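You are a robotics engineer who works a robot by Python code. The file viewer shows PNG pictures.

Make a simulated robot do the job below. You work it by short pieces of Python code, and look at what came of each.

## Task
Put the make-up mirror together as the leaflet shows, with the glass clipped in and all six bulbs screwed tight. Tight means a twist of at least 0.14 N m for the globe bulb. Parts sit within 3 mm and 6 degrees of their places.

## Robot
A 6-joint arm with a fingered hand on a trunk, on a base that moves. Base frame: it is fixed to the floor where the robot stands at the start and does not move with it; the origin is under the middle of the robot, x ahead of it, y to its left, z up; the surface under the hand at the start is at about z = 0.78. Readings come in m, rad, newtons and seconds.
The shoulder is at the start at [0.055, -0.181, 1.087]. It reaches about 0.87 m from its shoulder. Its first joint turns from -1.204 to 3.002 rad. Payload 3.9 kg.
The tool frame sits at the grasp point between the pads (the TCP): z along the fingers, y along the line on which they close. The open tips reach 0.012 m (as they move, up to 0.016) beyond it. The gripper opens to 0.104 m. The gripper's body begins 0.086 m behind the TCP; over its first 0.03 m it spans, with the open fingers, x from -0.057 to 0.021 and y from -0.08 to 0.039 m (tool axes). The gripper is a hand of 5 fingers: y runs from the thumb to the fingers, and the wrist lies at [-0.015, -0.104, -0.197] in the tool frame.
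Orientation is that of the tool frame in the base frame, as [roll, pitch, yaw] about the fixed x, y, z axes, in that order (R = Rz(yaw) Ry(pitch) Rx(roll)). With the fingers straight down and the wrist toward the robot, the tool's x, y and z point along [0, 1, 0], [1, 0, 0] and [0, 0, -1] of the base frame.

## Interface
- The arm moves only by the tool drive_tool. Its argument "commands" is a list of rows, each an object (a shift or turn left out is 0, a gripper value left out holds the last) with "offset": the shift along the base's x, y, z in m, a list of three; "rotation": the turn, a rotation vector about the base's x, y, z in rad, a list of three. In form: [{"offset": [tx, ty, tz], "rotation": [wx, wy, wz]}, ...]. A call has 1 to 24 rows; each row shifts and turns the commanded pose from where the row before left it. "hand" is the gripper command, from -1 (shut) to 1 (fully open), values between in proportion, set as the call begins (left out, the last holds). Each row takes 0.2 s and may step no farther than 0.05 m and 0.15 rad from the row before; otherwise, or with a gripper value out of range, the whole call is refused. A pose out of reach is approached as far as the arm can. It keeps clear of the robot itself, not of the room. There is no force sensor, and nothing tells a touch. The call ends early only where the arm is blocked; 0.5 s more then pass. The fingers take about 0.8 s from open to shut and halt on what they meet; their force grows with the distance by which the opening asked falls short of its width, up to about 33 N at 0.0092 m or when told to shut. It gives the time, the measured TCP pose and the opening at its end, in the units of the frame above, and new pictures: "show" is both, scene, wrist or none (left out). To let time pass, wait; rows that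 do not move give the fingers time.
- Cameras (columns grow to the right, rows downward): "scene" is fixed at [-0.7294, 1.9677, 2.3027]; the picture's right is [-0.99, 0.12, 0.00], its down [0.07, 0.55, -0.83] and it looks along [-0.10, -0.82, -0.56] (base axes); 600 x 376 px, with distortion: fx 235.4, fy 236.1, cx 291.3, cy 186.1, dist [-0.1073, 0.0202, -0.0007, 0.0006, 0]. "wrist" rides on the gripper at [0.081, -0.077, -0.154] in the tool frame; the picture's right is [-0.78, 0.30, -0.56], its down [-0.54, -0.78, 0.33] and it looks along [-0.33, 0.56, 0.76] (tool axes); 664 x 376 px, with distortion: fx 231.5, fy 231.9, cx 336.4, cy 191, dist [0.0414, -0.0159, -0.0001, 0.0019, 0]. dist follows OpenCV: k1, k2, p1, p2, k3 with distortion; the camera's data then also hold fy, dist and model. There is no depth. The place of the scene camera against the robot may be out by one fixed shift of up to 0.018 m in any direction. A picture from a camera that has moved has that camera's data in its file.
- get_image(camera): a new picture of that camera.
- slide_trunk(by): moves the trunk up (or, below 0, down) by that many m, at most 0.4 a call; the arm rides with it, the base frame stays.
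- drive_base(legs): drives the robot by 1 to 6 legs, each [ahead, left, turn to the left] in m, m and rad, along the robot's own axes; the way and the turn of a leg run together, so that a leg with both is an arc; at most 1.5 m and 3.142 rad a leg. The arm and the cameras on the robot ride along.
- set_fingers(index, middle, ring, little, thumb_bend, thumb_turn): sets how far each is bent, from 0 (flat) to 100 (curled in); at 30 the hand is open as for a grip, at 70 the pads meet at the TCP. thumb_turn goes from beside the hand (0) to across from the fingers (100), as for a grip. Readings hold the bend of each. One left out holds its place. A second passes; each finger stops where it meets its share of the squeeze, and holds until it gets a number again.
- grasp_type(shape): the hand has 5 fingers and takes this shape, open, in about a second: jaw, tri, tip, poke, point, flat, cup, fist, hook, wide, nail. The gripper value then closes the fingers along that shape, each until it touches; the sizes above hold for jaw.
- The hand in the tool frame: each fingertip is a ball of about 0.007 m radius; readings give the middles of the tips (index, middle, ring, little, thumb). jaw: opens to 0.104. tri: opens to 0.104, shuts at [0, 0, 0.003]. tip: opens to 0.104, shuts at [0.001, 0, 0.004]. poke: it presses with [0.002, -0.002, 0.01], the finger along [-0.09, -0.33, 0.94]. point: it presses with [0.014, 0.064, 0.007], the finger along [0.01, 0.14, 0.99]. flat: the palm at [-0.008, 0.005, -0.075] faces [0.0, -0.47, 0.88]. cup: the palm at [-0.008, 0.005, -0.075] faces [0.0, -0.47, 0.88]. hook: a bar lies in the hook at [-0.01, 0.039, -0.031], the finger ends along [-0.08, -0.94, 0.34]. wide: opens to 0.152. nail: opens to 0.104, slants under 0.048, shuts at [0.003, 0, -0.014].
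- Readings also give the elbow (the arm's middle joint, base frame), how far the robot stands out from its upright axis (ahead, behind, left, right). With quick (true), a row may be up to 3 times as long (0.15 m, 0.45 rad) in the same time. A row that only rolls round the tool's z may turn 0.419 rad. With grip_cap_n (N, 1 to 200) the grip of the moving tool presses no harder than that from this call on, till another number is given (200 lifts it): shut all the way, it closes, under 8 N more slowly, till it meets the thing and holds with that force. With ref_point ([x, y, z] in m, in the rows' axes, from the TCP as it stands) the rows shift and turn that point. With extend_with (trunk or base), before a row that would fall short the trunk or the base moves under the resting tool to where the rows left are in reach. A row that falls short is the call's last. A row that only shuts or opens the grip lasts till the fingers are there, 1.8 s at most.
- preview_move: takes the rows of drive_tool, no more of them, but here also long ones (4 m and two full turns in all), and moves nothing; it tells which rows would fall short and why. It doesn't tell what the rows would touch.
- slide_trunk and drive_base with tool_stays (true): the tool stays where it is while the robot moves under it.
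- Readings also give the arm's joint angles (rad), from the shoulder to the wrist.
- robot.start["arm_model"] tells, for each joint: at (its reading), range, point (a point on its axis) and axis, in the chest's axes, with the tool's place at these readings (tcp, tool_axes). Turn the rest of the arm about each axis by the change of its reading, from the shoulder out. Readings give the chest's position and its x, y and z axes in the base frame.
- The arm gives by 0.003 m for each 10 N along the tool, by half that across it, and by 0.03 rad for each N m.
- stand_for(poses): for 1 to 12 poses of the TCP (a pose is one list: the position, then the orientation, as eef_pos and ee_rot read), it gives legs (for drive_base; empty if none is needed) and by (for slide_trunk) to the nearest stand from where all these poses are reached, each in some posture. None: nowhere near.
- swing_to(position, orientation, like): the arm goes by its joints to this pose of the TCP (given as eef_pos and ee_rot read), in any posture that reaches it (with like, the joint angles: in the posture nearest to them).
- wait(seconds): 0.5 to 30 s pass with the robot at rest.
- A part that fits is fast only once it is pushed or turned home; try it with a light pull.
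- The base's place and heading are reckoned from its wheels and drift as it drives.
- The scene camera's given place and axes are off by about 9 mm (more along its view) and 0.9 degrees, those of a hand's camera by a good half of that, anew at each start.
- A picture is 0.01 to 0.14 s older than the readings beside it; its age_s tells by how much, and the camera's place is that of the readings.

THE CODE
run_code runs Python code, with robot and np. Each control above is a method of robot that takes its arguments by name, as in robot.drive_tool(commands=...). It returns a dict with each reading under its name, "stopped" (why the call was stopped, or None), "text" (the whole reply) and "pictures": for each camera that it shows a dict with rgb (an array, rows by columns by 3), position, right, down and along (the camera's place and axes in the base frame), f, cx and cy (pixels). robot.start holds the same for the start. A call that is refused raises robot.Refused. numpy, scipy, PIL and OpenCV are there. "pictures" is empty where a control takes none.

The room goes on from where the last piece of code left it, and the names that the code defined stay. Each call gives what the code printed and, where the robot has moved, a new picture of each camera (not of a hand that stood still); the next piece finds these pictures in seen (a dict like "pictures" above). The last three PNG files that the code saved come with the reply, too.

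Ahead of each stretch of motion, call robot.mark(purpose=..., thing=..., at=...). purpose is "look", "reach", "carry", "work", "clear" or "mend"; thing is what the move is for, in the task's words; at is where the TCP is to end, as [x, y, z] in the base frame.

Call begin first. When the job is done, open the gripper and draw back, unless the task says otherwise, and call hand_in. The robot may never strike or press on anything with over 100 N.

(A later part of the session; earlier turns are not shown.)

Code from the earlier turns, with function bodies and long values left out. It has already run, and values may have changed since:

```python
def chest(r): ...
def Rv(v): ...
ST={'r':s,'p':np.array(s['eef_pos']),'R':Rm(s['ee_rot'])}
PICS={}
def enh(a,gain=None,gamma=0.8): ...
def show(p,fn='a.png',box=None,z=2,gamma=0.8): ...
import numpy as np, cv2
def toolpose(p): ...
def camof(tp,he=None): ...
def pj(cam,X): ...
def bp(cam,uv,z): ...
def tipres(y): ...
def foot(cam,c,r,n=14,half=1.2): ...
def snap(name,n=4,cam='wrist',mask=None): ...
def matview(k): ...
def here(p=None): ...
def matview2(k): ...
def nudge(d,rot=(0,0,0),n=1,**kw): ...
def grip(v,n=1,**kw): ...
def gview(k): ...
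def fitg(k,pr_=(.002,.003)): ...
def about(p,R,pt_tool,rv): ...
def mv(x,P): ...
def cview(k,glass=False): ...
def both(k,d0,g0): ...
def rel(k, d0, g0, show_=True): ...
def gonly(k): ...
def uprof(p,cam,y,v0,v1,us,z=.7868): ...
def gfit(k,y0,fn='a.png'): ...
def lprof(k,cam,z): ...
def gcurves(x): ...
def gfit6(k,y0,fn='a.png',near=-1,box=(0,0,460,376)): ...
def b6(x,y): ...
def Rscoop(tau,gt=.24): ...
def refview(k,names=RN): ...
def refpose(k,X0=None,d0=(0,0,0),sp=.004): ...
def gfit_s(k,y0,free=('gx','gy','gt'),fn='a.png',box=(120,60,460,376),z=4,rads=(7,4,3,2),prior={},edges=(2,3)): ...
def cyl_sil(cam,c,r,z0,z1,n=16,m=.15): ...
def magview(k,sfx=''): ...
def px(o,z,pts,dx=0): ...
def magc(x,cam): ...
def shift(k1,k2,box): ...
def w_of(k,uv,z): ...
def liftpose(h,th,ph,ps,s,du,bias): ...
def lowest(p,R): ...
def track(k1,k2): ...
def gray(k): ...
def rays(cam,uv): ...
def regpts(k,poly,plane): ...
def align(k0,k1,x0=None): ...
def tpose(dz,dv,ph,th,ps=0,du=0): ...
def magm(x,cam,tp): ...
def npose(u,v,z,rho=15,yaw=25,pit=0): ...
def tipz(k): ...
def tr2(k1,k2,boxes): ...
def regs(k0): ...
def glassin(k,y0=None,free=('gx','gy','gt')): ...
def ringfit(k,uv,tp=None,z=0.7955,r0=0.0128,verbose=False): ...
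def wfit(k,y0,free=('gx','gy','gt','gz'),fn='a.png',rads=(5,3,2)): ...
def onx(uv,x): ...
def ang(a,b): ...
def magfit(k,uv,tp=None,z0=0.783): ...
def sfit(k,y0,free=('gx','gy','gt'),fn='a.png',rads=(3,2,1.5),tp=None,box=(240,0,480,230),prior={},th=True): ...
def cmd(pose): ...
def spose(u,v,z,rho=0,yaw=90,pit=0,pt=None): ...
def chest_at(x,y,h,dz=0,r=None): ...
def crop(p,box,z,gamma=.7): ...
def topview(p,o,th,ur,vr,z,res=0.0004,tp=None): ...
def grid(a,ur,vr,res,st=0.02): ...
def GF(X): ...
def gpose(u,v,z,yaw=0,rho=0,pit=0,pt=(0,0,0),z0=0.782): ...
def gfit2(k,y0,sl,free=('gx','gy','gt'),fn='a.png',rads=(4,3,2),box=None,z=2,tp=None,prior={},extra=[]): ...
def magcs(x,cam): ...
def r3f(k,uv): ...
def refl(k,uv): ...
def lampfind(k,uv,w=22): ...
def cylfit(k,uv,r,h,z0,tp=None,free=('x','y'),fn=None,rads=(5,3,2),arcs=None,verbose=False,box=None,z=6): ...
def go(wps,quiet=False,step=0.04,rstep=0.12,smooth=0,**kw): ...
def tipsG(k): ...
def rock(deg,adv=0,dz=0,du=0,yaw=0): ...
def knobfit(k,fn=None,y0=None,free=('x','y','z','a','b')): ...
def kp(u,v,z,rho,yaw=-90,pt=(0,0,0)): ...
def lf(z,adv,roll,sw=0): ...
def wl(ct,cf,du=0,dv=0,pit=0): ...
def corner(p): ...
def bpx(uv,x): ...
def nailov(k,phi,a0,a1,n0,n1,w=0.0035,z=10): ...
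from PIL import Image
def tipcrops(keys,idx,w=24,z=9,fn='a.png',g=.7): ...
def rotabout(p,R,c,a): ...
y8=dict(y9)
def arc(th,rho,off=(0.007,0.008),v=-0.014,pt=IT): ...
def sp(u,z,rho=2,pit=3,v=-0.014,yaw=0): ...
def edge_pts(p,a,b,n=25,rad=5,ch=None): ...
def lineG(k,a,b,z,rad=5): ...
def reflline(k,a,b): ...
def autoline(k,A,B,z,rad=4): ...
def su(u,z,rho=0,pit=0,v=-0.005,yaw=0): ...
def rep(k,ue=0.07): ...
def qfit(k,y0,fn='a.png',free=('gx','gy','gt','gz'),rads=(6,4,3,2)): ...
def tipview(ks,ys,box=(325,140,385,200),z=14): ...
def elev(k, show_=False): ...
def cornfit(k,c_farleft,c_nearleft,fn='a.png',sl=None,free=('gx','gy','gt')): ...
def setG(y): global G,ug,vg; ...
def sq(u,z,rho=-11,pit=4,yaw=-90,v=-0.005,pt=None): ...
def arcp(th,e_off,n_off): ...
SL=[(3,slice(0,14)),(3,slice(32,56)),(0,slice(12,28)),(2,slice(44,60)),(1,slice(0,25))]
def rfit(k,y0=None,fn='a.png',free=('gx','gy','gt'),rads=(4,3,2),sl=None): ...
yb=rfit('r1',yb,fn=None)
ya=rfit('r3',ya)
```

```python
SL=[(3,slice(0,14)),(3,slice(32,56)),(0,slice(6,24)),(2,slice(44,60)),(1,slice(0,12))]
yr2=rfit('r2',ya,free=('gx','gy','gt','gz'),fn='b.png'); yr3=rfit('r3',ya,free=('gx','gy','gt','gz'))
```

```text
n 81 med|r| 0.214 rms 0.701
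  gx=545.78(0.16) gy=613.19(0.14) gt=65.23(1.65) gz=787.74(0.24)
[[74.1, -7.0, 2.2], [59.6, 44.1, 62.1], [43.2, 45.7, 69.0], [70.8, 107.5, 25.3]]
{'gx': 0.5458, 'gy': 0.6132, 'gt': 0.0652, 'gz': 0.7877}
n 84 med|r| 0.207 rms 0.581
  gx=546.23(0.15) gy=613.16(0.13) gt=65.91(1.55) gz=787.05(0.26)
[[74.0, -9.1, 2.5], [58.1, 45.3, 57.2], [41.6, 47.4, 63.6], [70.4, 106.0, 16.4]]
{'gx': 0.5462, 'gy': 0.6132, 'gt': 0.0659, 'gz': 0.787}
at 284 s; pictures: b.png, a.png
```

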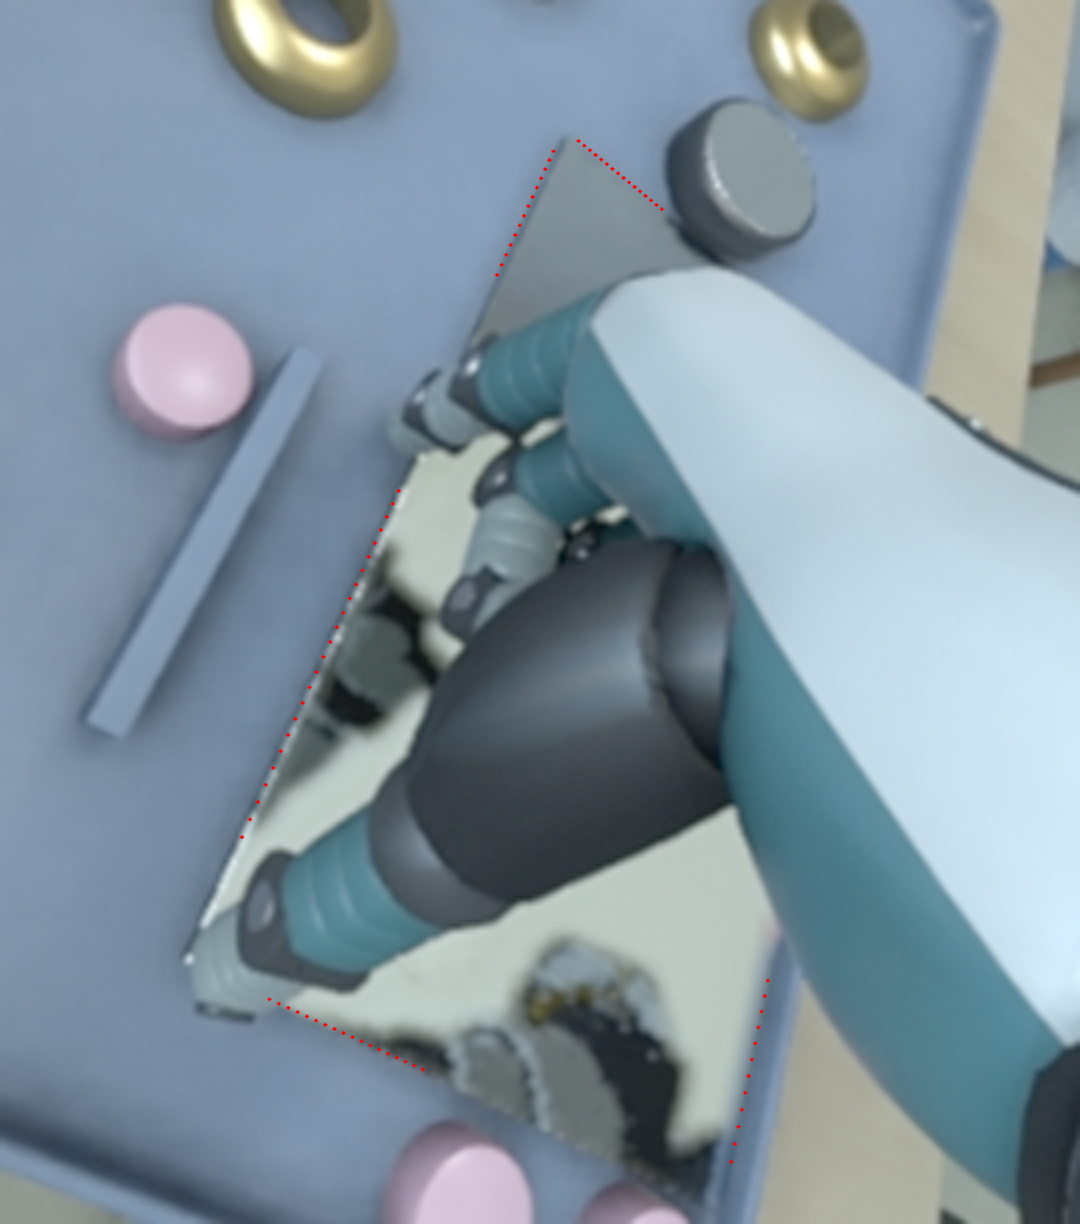

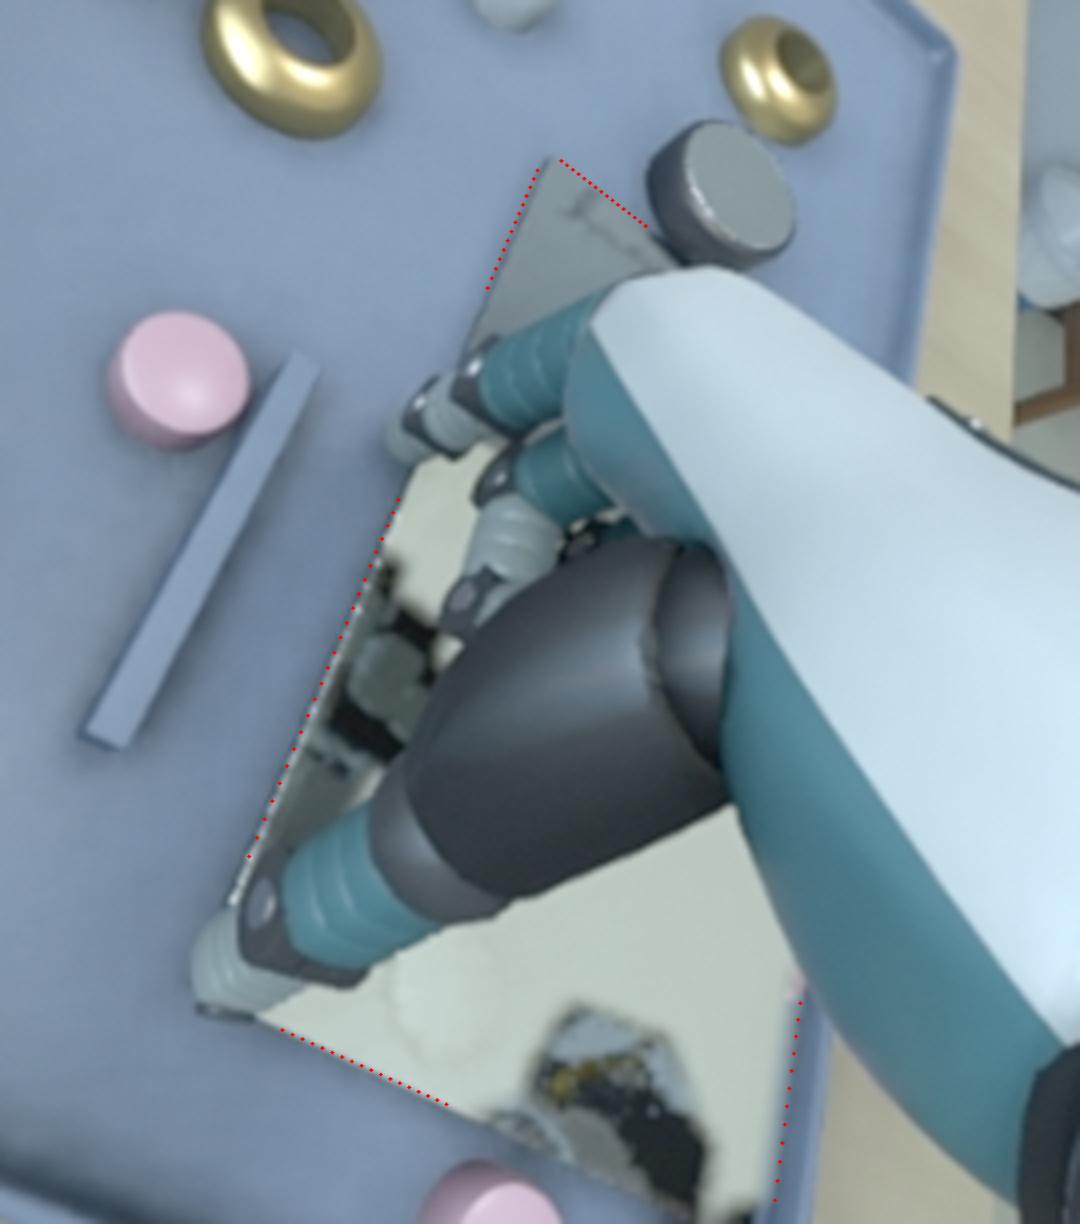

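```python
AM=robot.start['arm_model']; Q0=np.array(AM['at']); PT=np.array(AM['point']); AX=np.array(AM['axis']); IDX=[0,1,3,4,5,6]
def fkJ(q,ch):
    R=np.eye(3); t=np.zeros(3); P=[];A=[]
    for i in IDX:
        p=R@PT[i]+t; a=R@AX[i]; P.append(p);A.append(a); Ri=Rv(a*(q[i]-Q0[i])); t=Ri@(t-p)+p; R=Ri@R
    tcp=R@np.array(AM['tcp'])+t; cp,cR=ch
    P=np.array(P)@cR.T+cp; A=np.array(A)@cR.T; tcp=cR@tcp+cp; Rt=cR@R@np.array(AM['tool_axes']).T
    return tcp,Rt,np.vstack([np.cross(A,tcp-P).T,A.T])
dat={'q3':([0.9,0.2,12.2],[.004,-.045,.002]),'q4':([2,0.1,18.1],[.006,-.075,.003]),'q8':([4.4,0.5,20],[.002,-.089,0]),'q9':([11,0,22.6],[.006,-.102,0]),'r3':([7.9,-1.3,22.6],[-.075,-.033,.002]),'p8':([4.2,0,7.3],[0,-.023,0])}
np.set_printoptions(suppress=True,precision=4)
for k,(dp,dr) in dat.items():
    r=PICS[k]['r']; tcp,Rt,J=fkJ(np.array(r['joint angles']),chest(r)); l=Rt@np.array(r['fingertips'][0])
    dq=np.linalg.solve(J,np.r_[np.array(dp)/1000,dr]); w=lambda F:J.T@np.r_[F,np.cross(l,F)]
    print(k,'dq',dq,'\n   tau/N',w(np.array([0,0,1.])),'\n   tau/Fx',w(np.array([1.,0,0])),r['chest position'],r['chest axes'][2])
tcp,Rt,J0=fkJ(Q0,chest(robot.start)); print(J0.T@np.r_[Rt[:,2],0,0,0])
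```

```text
q3 dq [-0.0185  0.0074  0.0465  0.0024  0.0174  0.0081] 
   tau/N [ 0.5617  0.1065  0.4583 -0.0557  0.1687  0.0135] 
   tau/Fx [ 0.4175  0.0409  0.1055 -0.0138  0.188   0.0165] [0.0144, 0.8269, 1.2148] [0.0493, 0.0047, 0.9988]
q4 dq [-0.0311  0.0114  0.0627 -0.0006  0.044   0.0142] 
   tau/N [ 0.5602  0.1091  0.4833 -0.0598  0.1915  0.0144] 
   tau/Fx [ 0.4207  0.0453  0.1006 -0.0152  0.1708  0.0152] [0.0129, 0.827, 1.2142] [0.0473, 0.0051, 0.9989]
q8 dq [-0.0307  0.0066  0.0843 -0.005   0.0354  0.0118] 
   tau/N [ 0.5568  0.1038  0.4304 -0.0561  0.1427  0.0082] 
   tau/Fx [ 0.4213  0.0375  0.1191 -0.0113  0.2127  0.0141] [0.0135, 0.8279, 1.2152] [0.0481, 0.0055, 0.9988]
q9 dq [-0.0182  0.0104  0.0932  0.007   0.0276  0.0109] 
   tau/N [ 0.5582  0.0974  0.3769 -0.0483  0.0881  0.0045] 
   tau/Fx [ 0.4186  0.0257  0.1478 -0.007   0.2406  0.0145] [0.014, 0.8285, 1.2144] [0.0491, 0.0058, 0.9988]
r3 dq [ 0.0022 -0.021   0.0301 -0.0958 -0.0287  0.0127] 
   tau/N [ 0.5456  0.0935  0.3173 -0.1898  0.0006  0.007 ] 
   tau/Fx [ 0.5191  0.0265  0.2515 -0.0755  0.2417 -0.0089] [0.0025, 0.8276, 1.3142] [0.0028, 0.0017, 1.0]
p8 dq [ 0.002   0.002   0.0117 -0.0016  0.0093  0.002 ] 
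   tau/N [ 0.5581  0.1151  0.4438 -0.05    0.1512  0.0101] 
   tau/Fx [ 0.4156  0.0366  0.1085 -0.012   0.17    0.012 ] [0.0177, 0.8259, 1.215] [0.0521, 0.0044, 0.9986]
[-0.4605 -0.2787 -0.1439  0.0648 -0.1044 -0.009 ]
at 284 s; pictures: none, as the robot has not moved
```

```python
from scipy.optimize import least_squares
def relpose(k0,k1,mask,z=0.790,tp0=None,viz=None):
    p0,p1=PICS[k0],PICS[k1]; tp0=tp0 or toolpose(p0); tp1=toolpose(p1); c0=camof(tp0)
    g=lambda p:np.clip(p['rgb'].mean(2)/p['rgb'][mask>0].mean()*110,0,255).astype(np.uint8)
    a,b=g(p0),g(p1); pts=cv2.goodFeaturesToTrack(a,200,0.02,6,mask=mask,blockSize=5)[:,0]
    X=bp(c0,pts,z); init=pj(camof(tp1),X).astype(np.float32)
    q,st,er=cv2.calcOpticalFlowPyrLK(a,b,pts.astype(np.float32),init.copy(),winSize=(11,11),maxLevel=1,flags=cv2.OPTFLOW_USE_INITIAL_FLOW)
    ok=st[:,0]>0; X=X[ok]; q=q[ok]
    f=lambda x:(pj(camof((tp1[0]+x[:3],Rv(x[3:])@tp1[1])),X)-q).ravel()
    s=least_squares(f,np.zeros(6),loss='soft_l1',f_scale=0.2,x_scale=[1e-3]*3+[5e-3]*3)
    print('n',len(X),'med res',np.median(np.abs(s.fun)).round(2),'corr mm',(s.x[:3]*1000).round(2),s.x[3:].round(4))
    return tp1[0]+s.x[:3],Rv(s.x[3:])@tp1[1]
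m=np.zeros((376,664),np.uint8); cv2.fillPoly(m,[np.array([[10,20],[255,20],[255,75],[350,50],[360,15],[480,15],[480,140],[410,130],[340,130],[335,170],[295,270],[10,230]])],255)
t2=toolpose(PICS['r2']); t3=relpose('r2','r3',m)
I=np.array([0.001,0.058,0.0028])
print('rigid tip r2',GF(t2[0]+t2[1]@I)*1000,'r3',GF(t3[0]+t3[1]@I)*1000)
ims=[cv2.resize(enh(PICS[k]['rgb'][140:200,335:395],gamma=.7),None,fx=14,fy=14,interpolation=cv2.INTER_CUBIC) for k in ('r2','r3')]
Image.fromarray(np.hstack(ims)).save('a.png')
```

```text
n 75 med res 0.24 corr mm [-0.66  0.53  0.6 ] [-0.0005  0.0007 -0.0002]
rigid tip r2 [ 78.4395  -6.3423 789.9478] r3 [ 78.3025  -8.687  789.1374]
at 284 s; pictures: a.png
```

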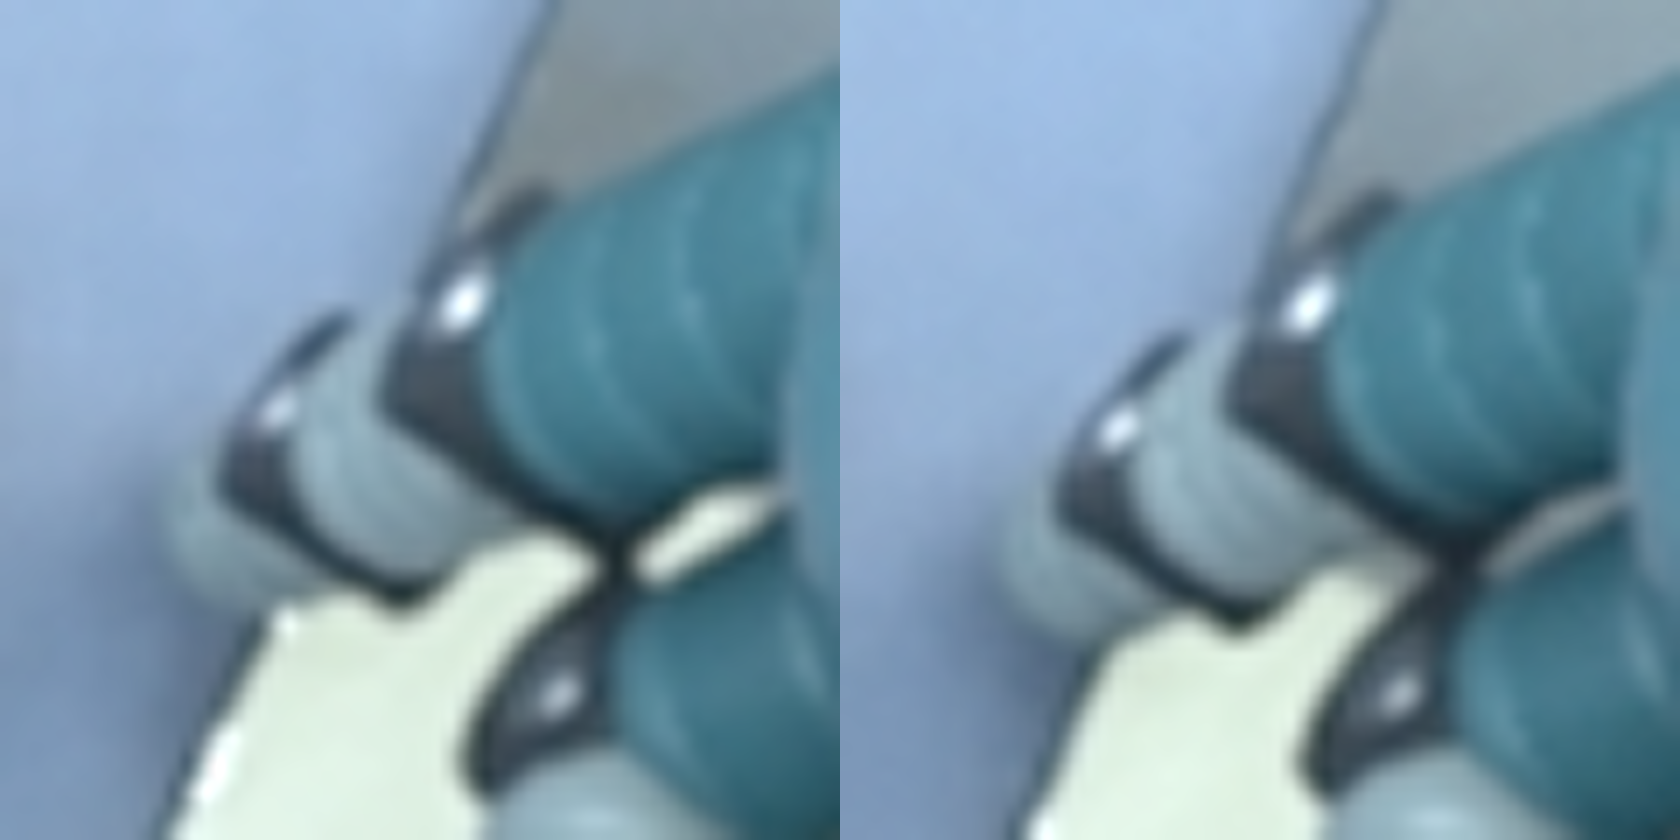

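```python
m0=np.zeros((376,664),np.uint8); cv2.fillPoly(m0,[np.array([[255,80],[300,15],[425,10],[425,110],[375,150],[335,150]])],255)
cv2.fillPoly(m0,[np.array([[30,200],[110,125],[165,130],[165,175],[110,250],[30,255]])],255)
def tiprel(k0,ks,m):
    t0=toolpose(PICS[k0])
    for k in [k0]+ks:
        t=t0 if k==k0 else relpose(k0,k,m,z=0.792)
        F=np.array(PICS[k]['r']['fingertips'][0]); print(k,'read tip',((t[0]+t[1]@F)*1000).round(1),'tool tip',F*1000)
tiprel('q7',['q8','q9'],m0)
tiprel('q2',['q3','q4','q5'],m0)
```

```text
q7 read tip [639.1 614.3 790.5] tool tip [-0.2 58.1  2.9]
n 53 med res 0.38 corr mm [-1.5  -0.42 -0.55] [ 0.0006  0.0003 -0.0019]
q8 read tip [638.8 616.  786.4] tool tip [ 0.9 60.3  1.5]
n 53 med res 0.48 corr mm [-2.    0.43  0.15] [-0.002   0.0018  0.0001]
q9 read tip [641.3 615.  789. ] tool tip [-0.2 58.3  2.3]
q2 read tip [652.8 613.9 801.3] tool tip [ 6.1 50.8  3.5]
n 42 med res 0.32 corr mm [ 1.29 -1.51  1.88] [-0.0055  0.0005  0.0008]
q3 read tip [647.1 614.3 789.9] tool tip [ 6.2 54.   2.5]
n 42 med res 0.91 corr mm [0.83 0.49 1.48] [-0.0149 -0.001  -0.0032]
q4 read tip [644.7 614.2 787.5] tool tip [ 5.6 62.3  1.3]
n 42 med res 0.54 corr mm [ 1.64 -0.04 -0.53] [-0.0025 -0.002   0.0011]
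q5 read tip [644.1 613.9 787.6] tool tip [ 5.4 68.  -2.7]
at 284 s; pictures: none, as the robot has not moved
```

```python
go([sq(0.067,-0.022,-10,v=0.003)],step=0.004)
p=snap('r4',n=3); t4=relpose('r2','r4',m); F=np.array(ST['r']['fingertips']); print(F[0]*1000,GF(t4[0]+t4[1]@F[0])*1000,GF(t4[0]+t4[1]@F[4])*1000,'r2:',GF(t2[0]+t2[1]@I)*1000)
ims=[cv2.resize(enh(PICS[k]['rgb'][140:200,335:395],gamma=.7),None,fx=14,fy=14,interpolation=cv2.INTER_CUBIC) for k in ('r3','r4')]
Image.fromarray(np.hstack(ims)).save('a.png')
```

```text
t 286.8 pos [0.6101, 0.6732, 0.7949] rot [-3.042, -0.097, 0.073] gap 0.104 q [0.625, -0.155, 0.0, 0.712, -0.695, -1.381, 1.888] stopped None
  err mm [ 8.3 -1.  20.1] rad [-0.073 -0.032  0.007]
r4 4 tcp [0.6133 0.6726 0.7948] err mm [11.5196 -1.6254 19.9593] rot err [-0.0706 -0.0342  0.004 ]
n 75 med res 0.39 corr mm [ 0.72  0.79 -0.05] [-0.0008 -0.0017 -0.0014]
[ 0.2 62.1  1.2] [ 77.6508  -5.4691 787.3353] [ 74.3351 114.8648 798.6158] r2: [ 78.4395  -6.3423 789.9478]
at 287 s; pictures: scene, wrist, a.png
```

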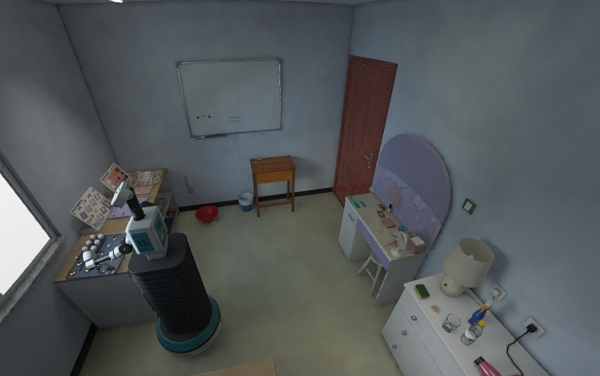

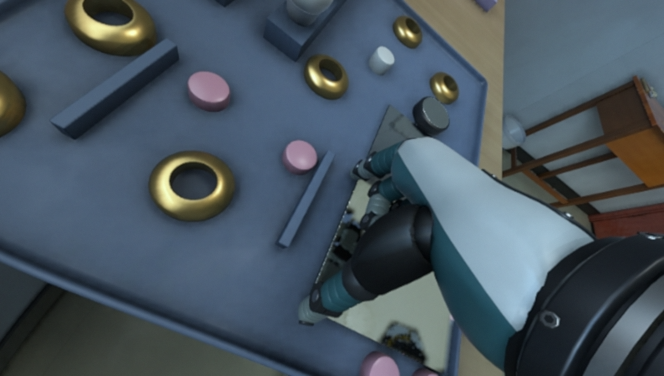

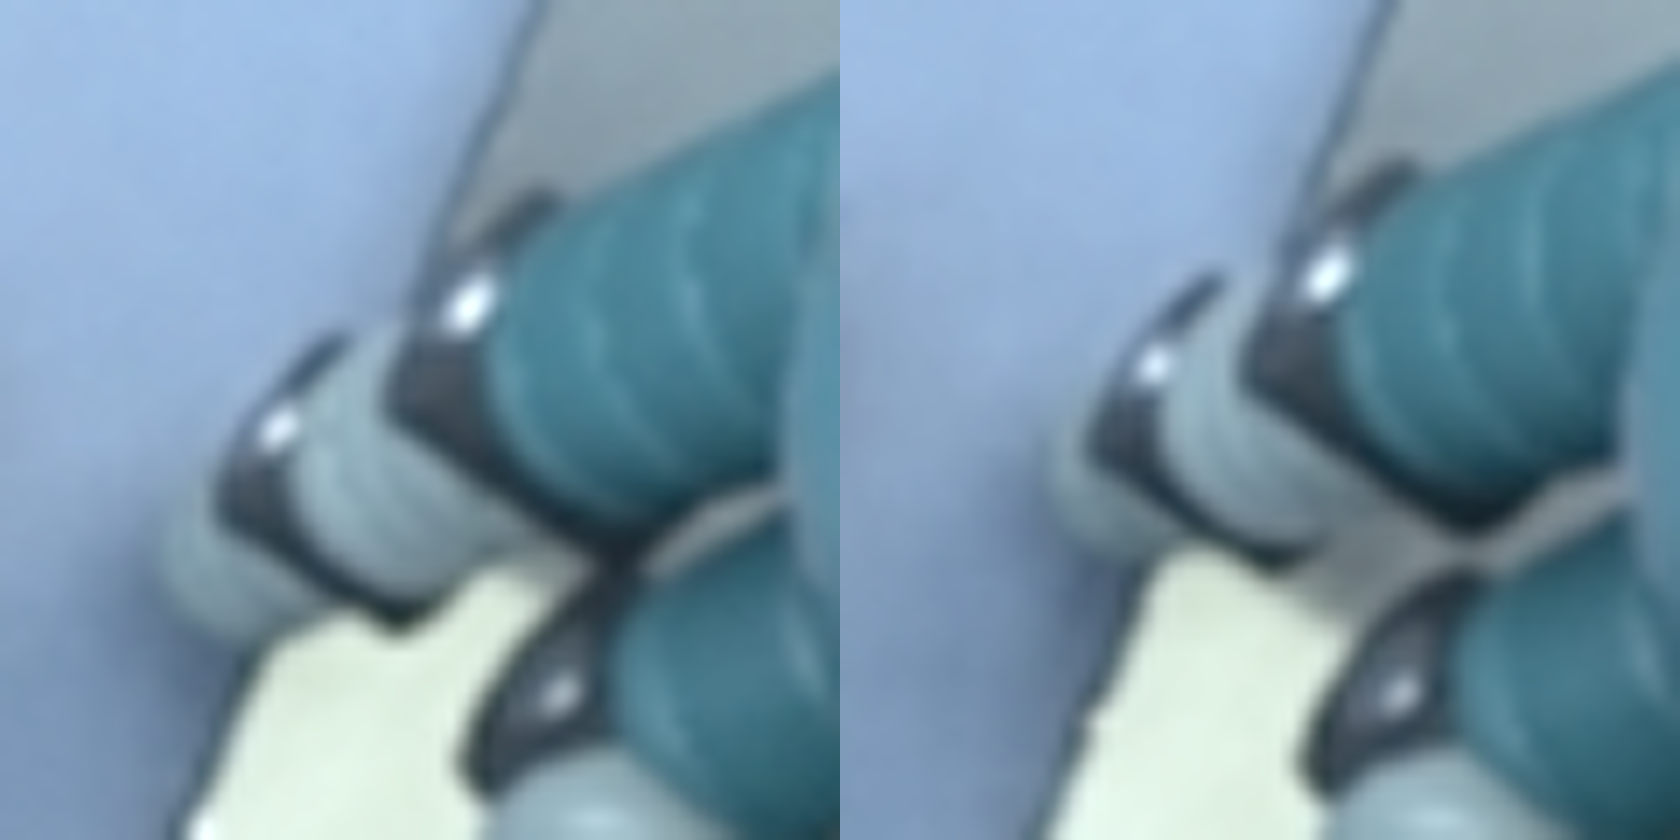

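```python
go([sq(0.067,-0.008,-10,v=0.002),sq(0.067,0.006,-10,pit=2,v=-0.001),sq(0.063,0.016,-11,pit=-10,v=-0.001)+(0.004,)],step=0.005)
p=snap('r5',n=2); tipsG('r5'); print(ST['r']['fingertips'][0]); show(p,z=4,gamma=.6,box=(250,70,520,376))
```

```text
t 289.2 pos [0.6026, 0.6722, 0.8129] rot [-2.949, 0.176, 0.059] gap 0.0928 q [0.862, -0.119, 0.0, 0.398, -0.501, -1.518, 1.785] stopped None
  err mm [ 1.2  2.3 -0.7] rad [ 0.001  0.002 -0.001]
r5 2 tcp [0.6047 0.6705 0.8122] err mm [ 3.3665  0.5708 -1.4166] rot err [ 0.0011 -0.0027 -0.0029]
r5 [[64.3, -2.9, 15.7], [65.9, 48.5, 76.5], [51.8, 50.1, 87.3], [67.6, 112.0, 38.1]]
[0.0, 0.0583, 0.002]
at 291 s; pictures: scene, wrist, a.png
```

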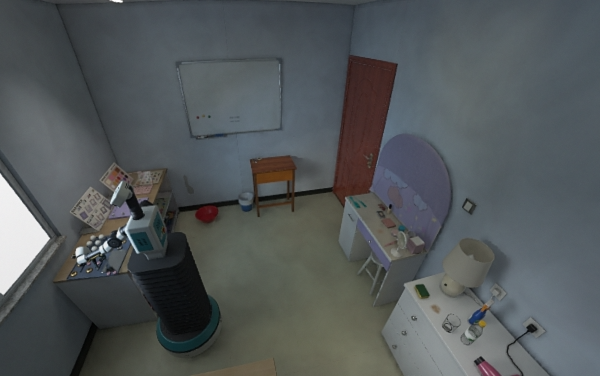

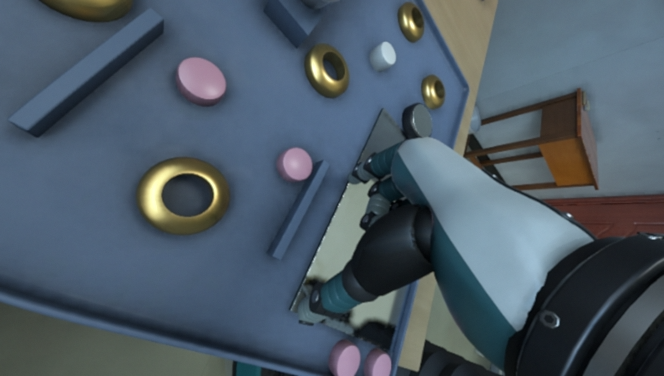

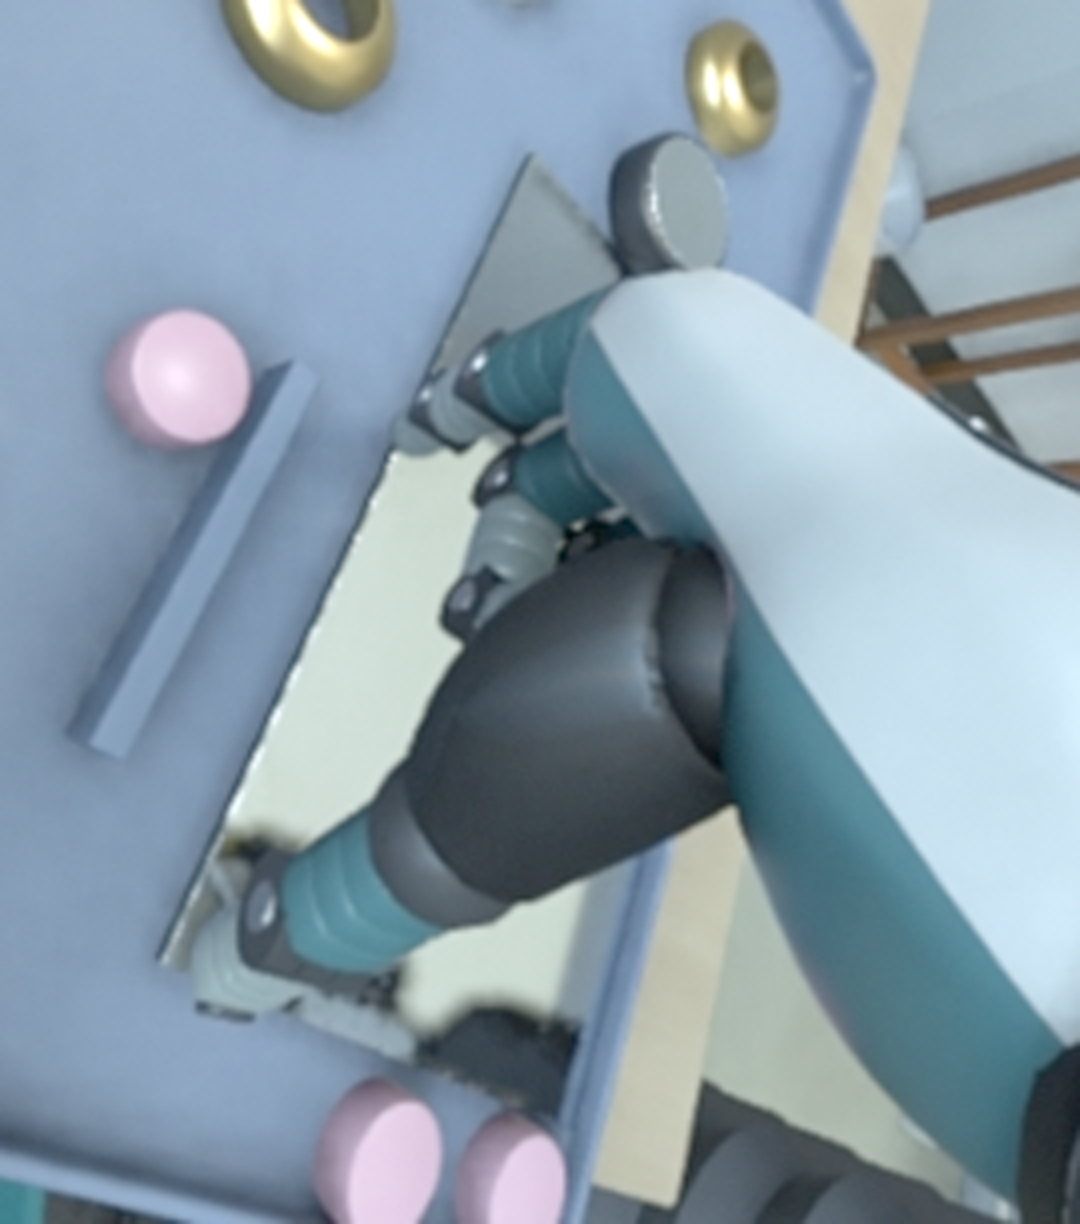

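```python
y0=dict(ya); y0['gx']-=0.004
SL2=[(3,slice(0,18)),(3,slice(32,60)),(0,slice(26,50)),(2,slice(44,60)),(1,slice(0,20))]
yr5=rfit('r5',y0,rads=(6,4,3,2),sl=SL2,fn=None)
yr5b=rfit('r5',yr5,sl=SL2,free=('gx','gy','gt','gz','gb'))
t5=relpose('r2','r5',m,tp0=t2); print(GF(t5[0]+t5[1]@I)*1000, (t5[0]-toolpose(PICS['r5'])[0])*1000)
```

```text
n 74 med|r| 0.403 rms 0.838
  gx=532.28(0.15) gy=610.29(0.28) gt=80.80(1.88)
[[73.5, -2.6, 12.4], [76.2, 48.8, 73.2], [62.1, 50.7, 84.0], [79.1, 112.2, 34.8]]
{'gx': 0.5323, 'gy': 0.6103, 'gt': 0.0808}
n 72 med|r| 0.231 rms 0.556
  gx=534.33(0.58) gy=610.38(0.28) gt=81.04(2.04) gz=788.23(0.63) gb=-24.80(4.14)
[[71.7, -2.5, 9.2], [75.9, 48.9, 69.9], [62.1, 50.7, 81.0], [77.9, 112.3, 31.5]]
{'gx': 0.5343, 'gy': 0.6104, 'gt': 0.081, 'gz': 0.7882, 'gb': -0.0248}
n 56 med res 1.63 corr mm [14.05 -4.22  4.96] [ 0.0134 -0.0046 -0.005 ]
[ 78.7021  -7.3539 802.5616] [14.0468 -4.219   4.9561]
at 291 s; pictures: a.png
```

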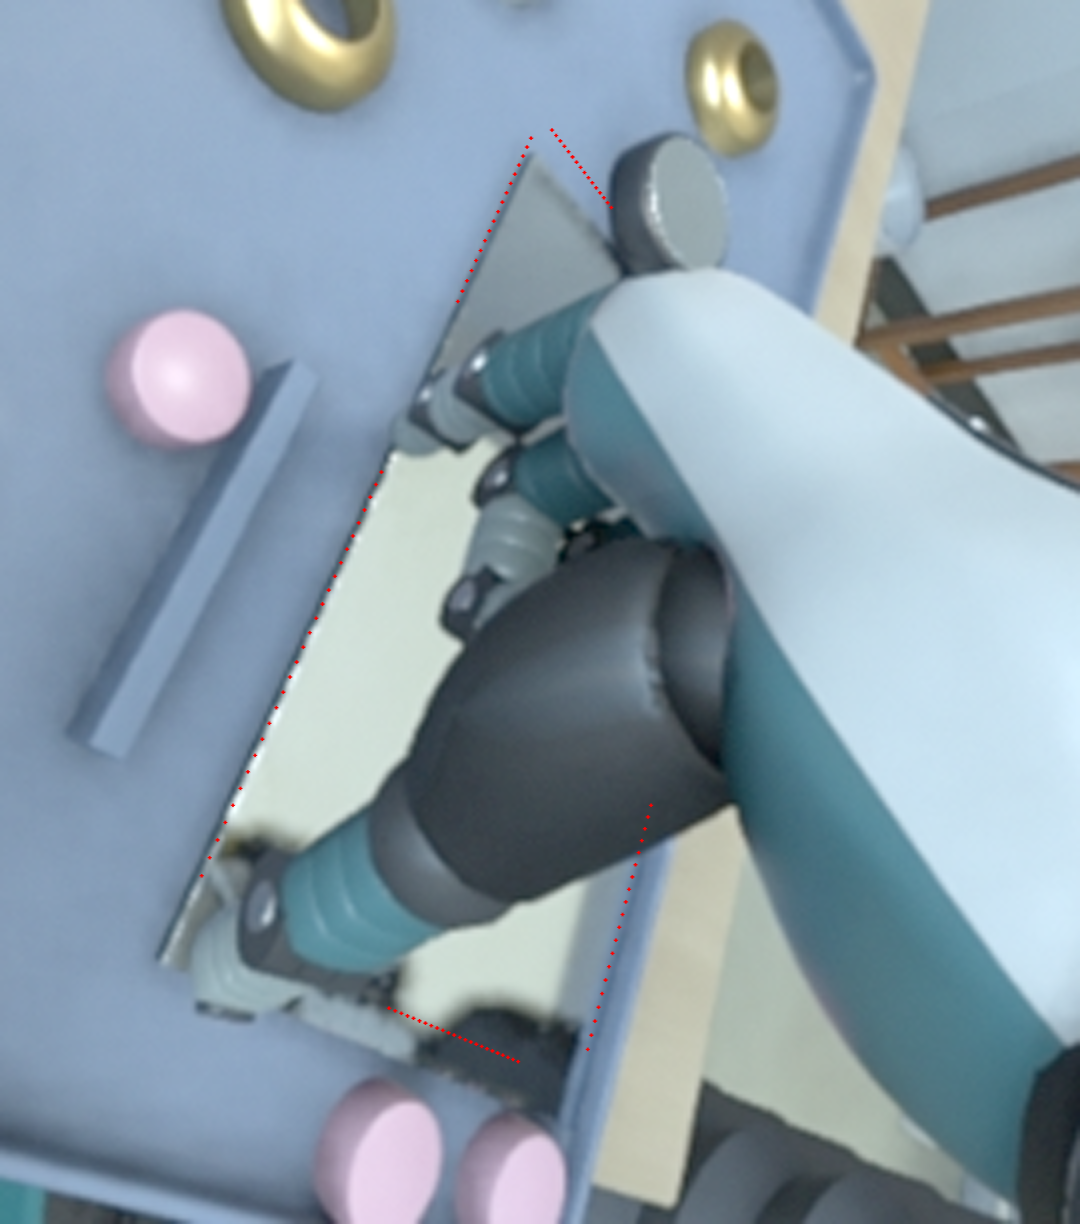

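```python
cam=camof(toolpose(PICS['r5']))
A,B=bp(cam,np.array([[290.6,310.6],[382.6,108.3]]),y8['gz']); print(np.linalg.norm(A-B),GF(A),GF(B))
cam4=camof(toolpose(PICS['r2'])); A,B=bp(cam4,np.array([[296.5,310.2],[392.0,103.8]]),y8['gz']); print(np.linalg.norm(A-B),GF(A),GF(B))
```

```text
0.22806510401000962 [0.0577 0.1222 0.7868] [ 0.06   -0.1059  0.7868]
0.2297889766902654 [0.073  0.1155 0.7868] [ 0.0719 -0.1143  0.7868]
at 291 s; pictures: none, as the robot has not moved
```

```python
for k in PICS:
    p=PICS[k]
    if 'r' not in p or 'fingertips' not in p['r'] or k.startswith('s_') or k.startswith('sc'): continue
    t,R=toolpose(p); F=np.array(p['r']['fingertips']); T=F@R.T+t
    if T[4,2]-0.7838<0.0165 and abs(T[4,2]-0.78)<0.1:
        print(k,p['r']['shape'],'h',((T[[0,1,4],2]-0.7838)*1000).round(1),'roll',round(np.degrees(np.arcsin(R[2,1])),1),'thumb',(F[4]*1000).round(1),'gap',p['r']['finger_gap'])
```

```text
g3 wide h [ 9.7  8.9 10.8] roll -0.1 thumb [ -0.2 -80.1 -12. ] gap 0.1461
g4 wide h [6.2 6.6 8.6] roll -0.2 thumb [ -0.1 -73.1  -6.7] gap 0.132
g5 wide h [14.6 14.  12.6] roll 1.0 thumb [ -1.2 -82.1 -14.5] gap 0.1518
g6 wide h [15.  14.4  8.6] roll 3.0 thumb [ -0.5 -83.4 -15.9] gap 0.1519
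g7 wide h [4.  5.2 8. ] roll 0.2 thumb [ -0.6 -81.9 -13.6] gap 0.1468
g8 wide h [ 4.5  7.2 10. ] roll -0.4 thumb [  0.2 -79.1 -10.6] gap 0.1431
g13 wide h [ 8.6  8.  11. ] roll -0.2 thumb [ -0.1 -80.1 -11.9] gap 0.1442
g15 wide h [5.2 5.4 5.5] roll 0.8 thumb [  0.1 -80.7 -12.3] gap 0.1447
g16 wide h [5.4 6.2 3.9] roll 0.8 thumb [  0.2 -76.5  -6.8] gap 0.1353
g17 wide h [7.7 9.5 9.6] roll 0.7 thumb [ -0.3 -74.5  -6.8] gap 0.1313
g18 wide h [6.6 5.6 4.8] roll 0.6 thumb [  0.  -79.4 -10.2] gap 0.1423
g19 wide h [7.5 7.4 5.7] roll 1.7 thumb [  1.1 -73.9  -6.9] gap 0.1277
g20 wide h [7.6 7.6 4.8] roll 2.1 thumb [  1.1 -73.9  -6.9] gap 0.1284
g21 wide h [7.4 7.6 5.1] roll 0.9 thumb [  0.  -80.3 -10.6] gap 0.1434
g22 wide h [8.6 6.2 5.6] roll 1.4 thumb [  1.  -73.9  -7.2] gap 0.1304
g23 wide h [9.4 6.9 6.1] roll 0.9 thumb [  0.8 -73.9  -5.6] gap 0.1297
g24 wide h [8.7 7.8 9.4] roll 0.2 thumb [  0.8 -70.   -4.5] gap 0.1253
a2 tri h [ 9.3  9.6 11.2] roll -0.1 thumb [ -0.8 -36.    2.1] gap 0.054
a3 tri h [7.1 7.1 8.4] roll -0.1 thumb [  0.6 -29.    2.9] gap 0.0357
a4 tri h [10.8 11.4 11.8] roll 0.1 thumb [ -0.1 -28.    3.2] gap 0.0355
a5 tri h [7.8 7.8 8.2] roll 0.2 thumb [ -1.7 -28.7   3.8] gap 0.0351
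a7 tri h [7.6 9.4 9.7] roll 0.0 thumb [  1.  -27.3   2.5] gap 0.0319
a8 tri h [8.7 8.3 9.2] roll 0.0 thumb [ -1.7 -26.6   3.2] gap 0.0312
a9 tri h [10.8 10.9 11.9] roll 0.0 thumb [ -1.7 -26.6   3.2] gap 0.0311
a10 tri h [7.9 9.5 9.7] roll 1.2 thumb [  0.  -23.1   1.7] gap 0.0285
a11 tri h [22.1 18.6  8.9] roll 16.7 thumb [ -3.3 -23.2   1.6] gap 0.026
a12 tri h [8.2 8.2 9.4] roll 0.3 thumb [  0.5 -43.8   2.6] gap 0.0671
w2 wide h [ 9.6 10.4 11. ] roll -0.2 thumb [ -0.3 -75.2  -7.2] gap 0.1354
w3 wide h [5.8 5.9 3. ] roll 0.9 thumb [  0.5 -75.8  -7.2] gap 0.1359
w4 wide h [4.5 6.  5.9] roll -0.9 thumb [ -0.5 -74.7  -7.1] gap 0.1375
w5 wide h [4.5 7.  5.7] roll -0.8 thumb [ -0.5 -74.7  -7.1] gap 0.1371
w6 wide h [4.8 6.8 5.3] roll -0.5 thumb [ -0.5 -74.7  -7.1] gap 0.1371
w7 wide h [8.6 8.2 8.3] roll -0.5 thumb [  0.2 -68.5  -4.2] gap 0.1312
k3 tri h [ 8.9  9.4 13. ] roll -2.8 thumb [  0.4 -38.8   3.6] gap 0.0627
k4 tri h [10.7 12.1 14.9] roll -2.9 thumb [  0.5 -27.7   3.2] gap 0.0406
k5 tri h [11.9 12.9 16.4] roll -3.2 thumb [  1.2 -27.7   2.7] gap 0.0388
k6 tri h [ 6.3  8.1 11.6] roll -3.4 thumb [ -0.2 -35.    3.2] gap 0.0539
k7 tri h [ 6.3  5.8 10.9] roll -3.8 thumb [ -0.1 -30.2   3.3] gap 0.0424
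k8 tri h [ 7.1  7.1 11.5] roll -3.9 thumb [  0.5 -28.    2.9] gap 0.0421
k10 tri h [ 6.5  7.3 12. ] roll -2.7 thumb [ -0.7 -36.1   2.9] gap 0.057
k11 tri h [ 6.6  6.  10.8] roll -3.6 thumb [  1.1 -29.7   3.5] gap 0.0356
k13 tri h [13.9 14.9 15.5] roll -1.2 thumb [ -0.2 -30.3   3.3] gap 0.036
k17 tri h [ 7.9  8.3 13.6] roll -3.9 thumb [  0.5 -27.5   2.4] gap 0.0401
k18 tri h [ 9.4  8.7 12.7] roll -3.9 thumb [ -0.8 -17.2   2.8] gap 0.0135
k22 fingers h [ 8.   8.5 11.4] roll -4.0 thumb [ -0.9 -18.5   3. ] gap 0.0184
k23 fingers h [ 7.   8.2 11.9] roll -6.0 thumb [ -1.1 -15.9   1.6] gap 0.0149
k24 fingers h [ 8.8  9.1 13.9] roll -6.1 thumb [ -1.9 -14.9   1.6] gap 0.0149
k25 fingers h [ 7.3  6.6 11.2] roll -6.1 thumb [ -1.7 -13.9   2.7] gap 0.015
k28 fingers h [13.1 12.6 13.7] roll 2.4 thumb [ -1.3 -15.2   1.9] gap 0.0151
k29 fingers h [13.4 14.6 12.5] roll 2.3 thumb [ -4.2 -28.1   2.6] gap 0.04
k31 fingers h [11.7 11.5 13.1] roll -1.3 thumb [ -5.1 -29.1   3.6] gap 0.04
m3 wide h [8.6 8.1 9. ] roll -0.2 thumb [ -0.4 -77.4  -8.7] gap 0.1397
m4 wide h [10.9  8.1  9.7] roll -0.0 thumb [ -0.4 -77.4  -8.7] gap 0.1397
m5 wide h [4.9 6.  3.2] roll 1.3 thumb [  1.3 -75.9  -7.9] gap 0.1368
m6 wide h [28.8 28.7  4.8] roll 10.7 thumb [ -0.4 -73.6  -6.9] gap 0.132
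m7 wide h [18.3 15.4  8.5] roll 4.6 thumb [  3.5 -70.7  -4. ] gap 0.1221
m8 wide h [18.3 15.4  8.5] roll 4.6 thumb [  3.5 -70.7  -4. ] gap 0.1221
m9 wide h [8.6 6.7 9. ] roll -0.0 thumb [ -0.3 -75.4  -8.5] gap 0.14
m10 wide h [7.4 6.  3.6] roll 1.9 thumb [  0.1 -76.2  -8.5] gap 0.1381
q8 tip h [ 3.2 58.6 16. ] roll -6.4 thumb [ -0.9 -58.8   1.9] gap 0.1037
r4 tip h [ 3.5 57.1 14.9] roll -5.8 thumb [ -0.9 -58.8   1.9] gap 0.104
at 291 s; pictures: none, as the robot has not moved
```

```python
show(PICS['p4'],'a.png',box=(200,0,664,300),z=3,gamma=.6)
show(PICS['mat1'],'b.png',z=2,gamma=.7)
s=snap('s_r5',n=6,cam='scene'); show(s,'c.png',box=(40,170,160,300),z=10,gamma=.7)
```

```text
at 295 s; pictures: a.png, b.png, c.png
```

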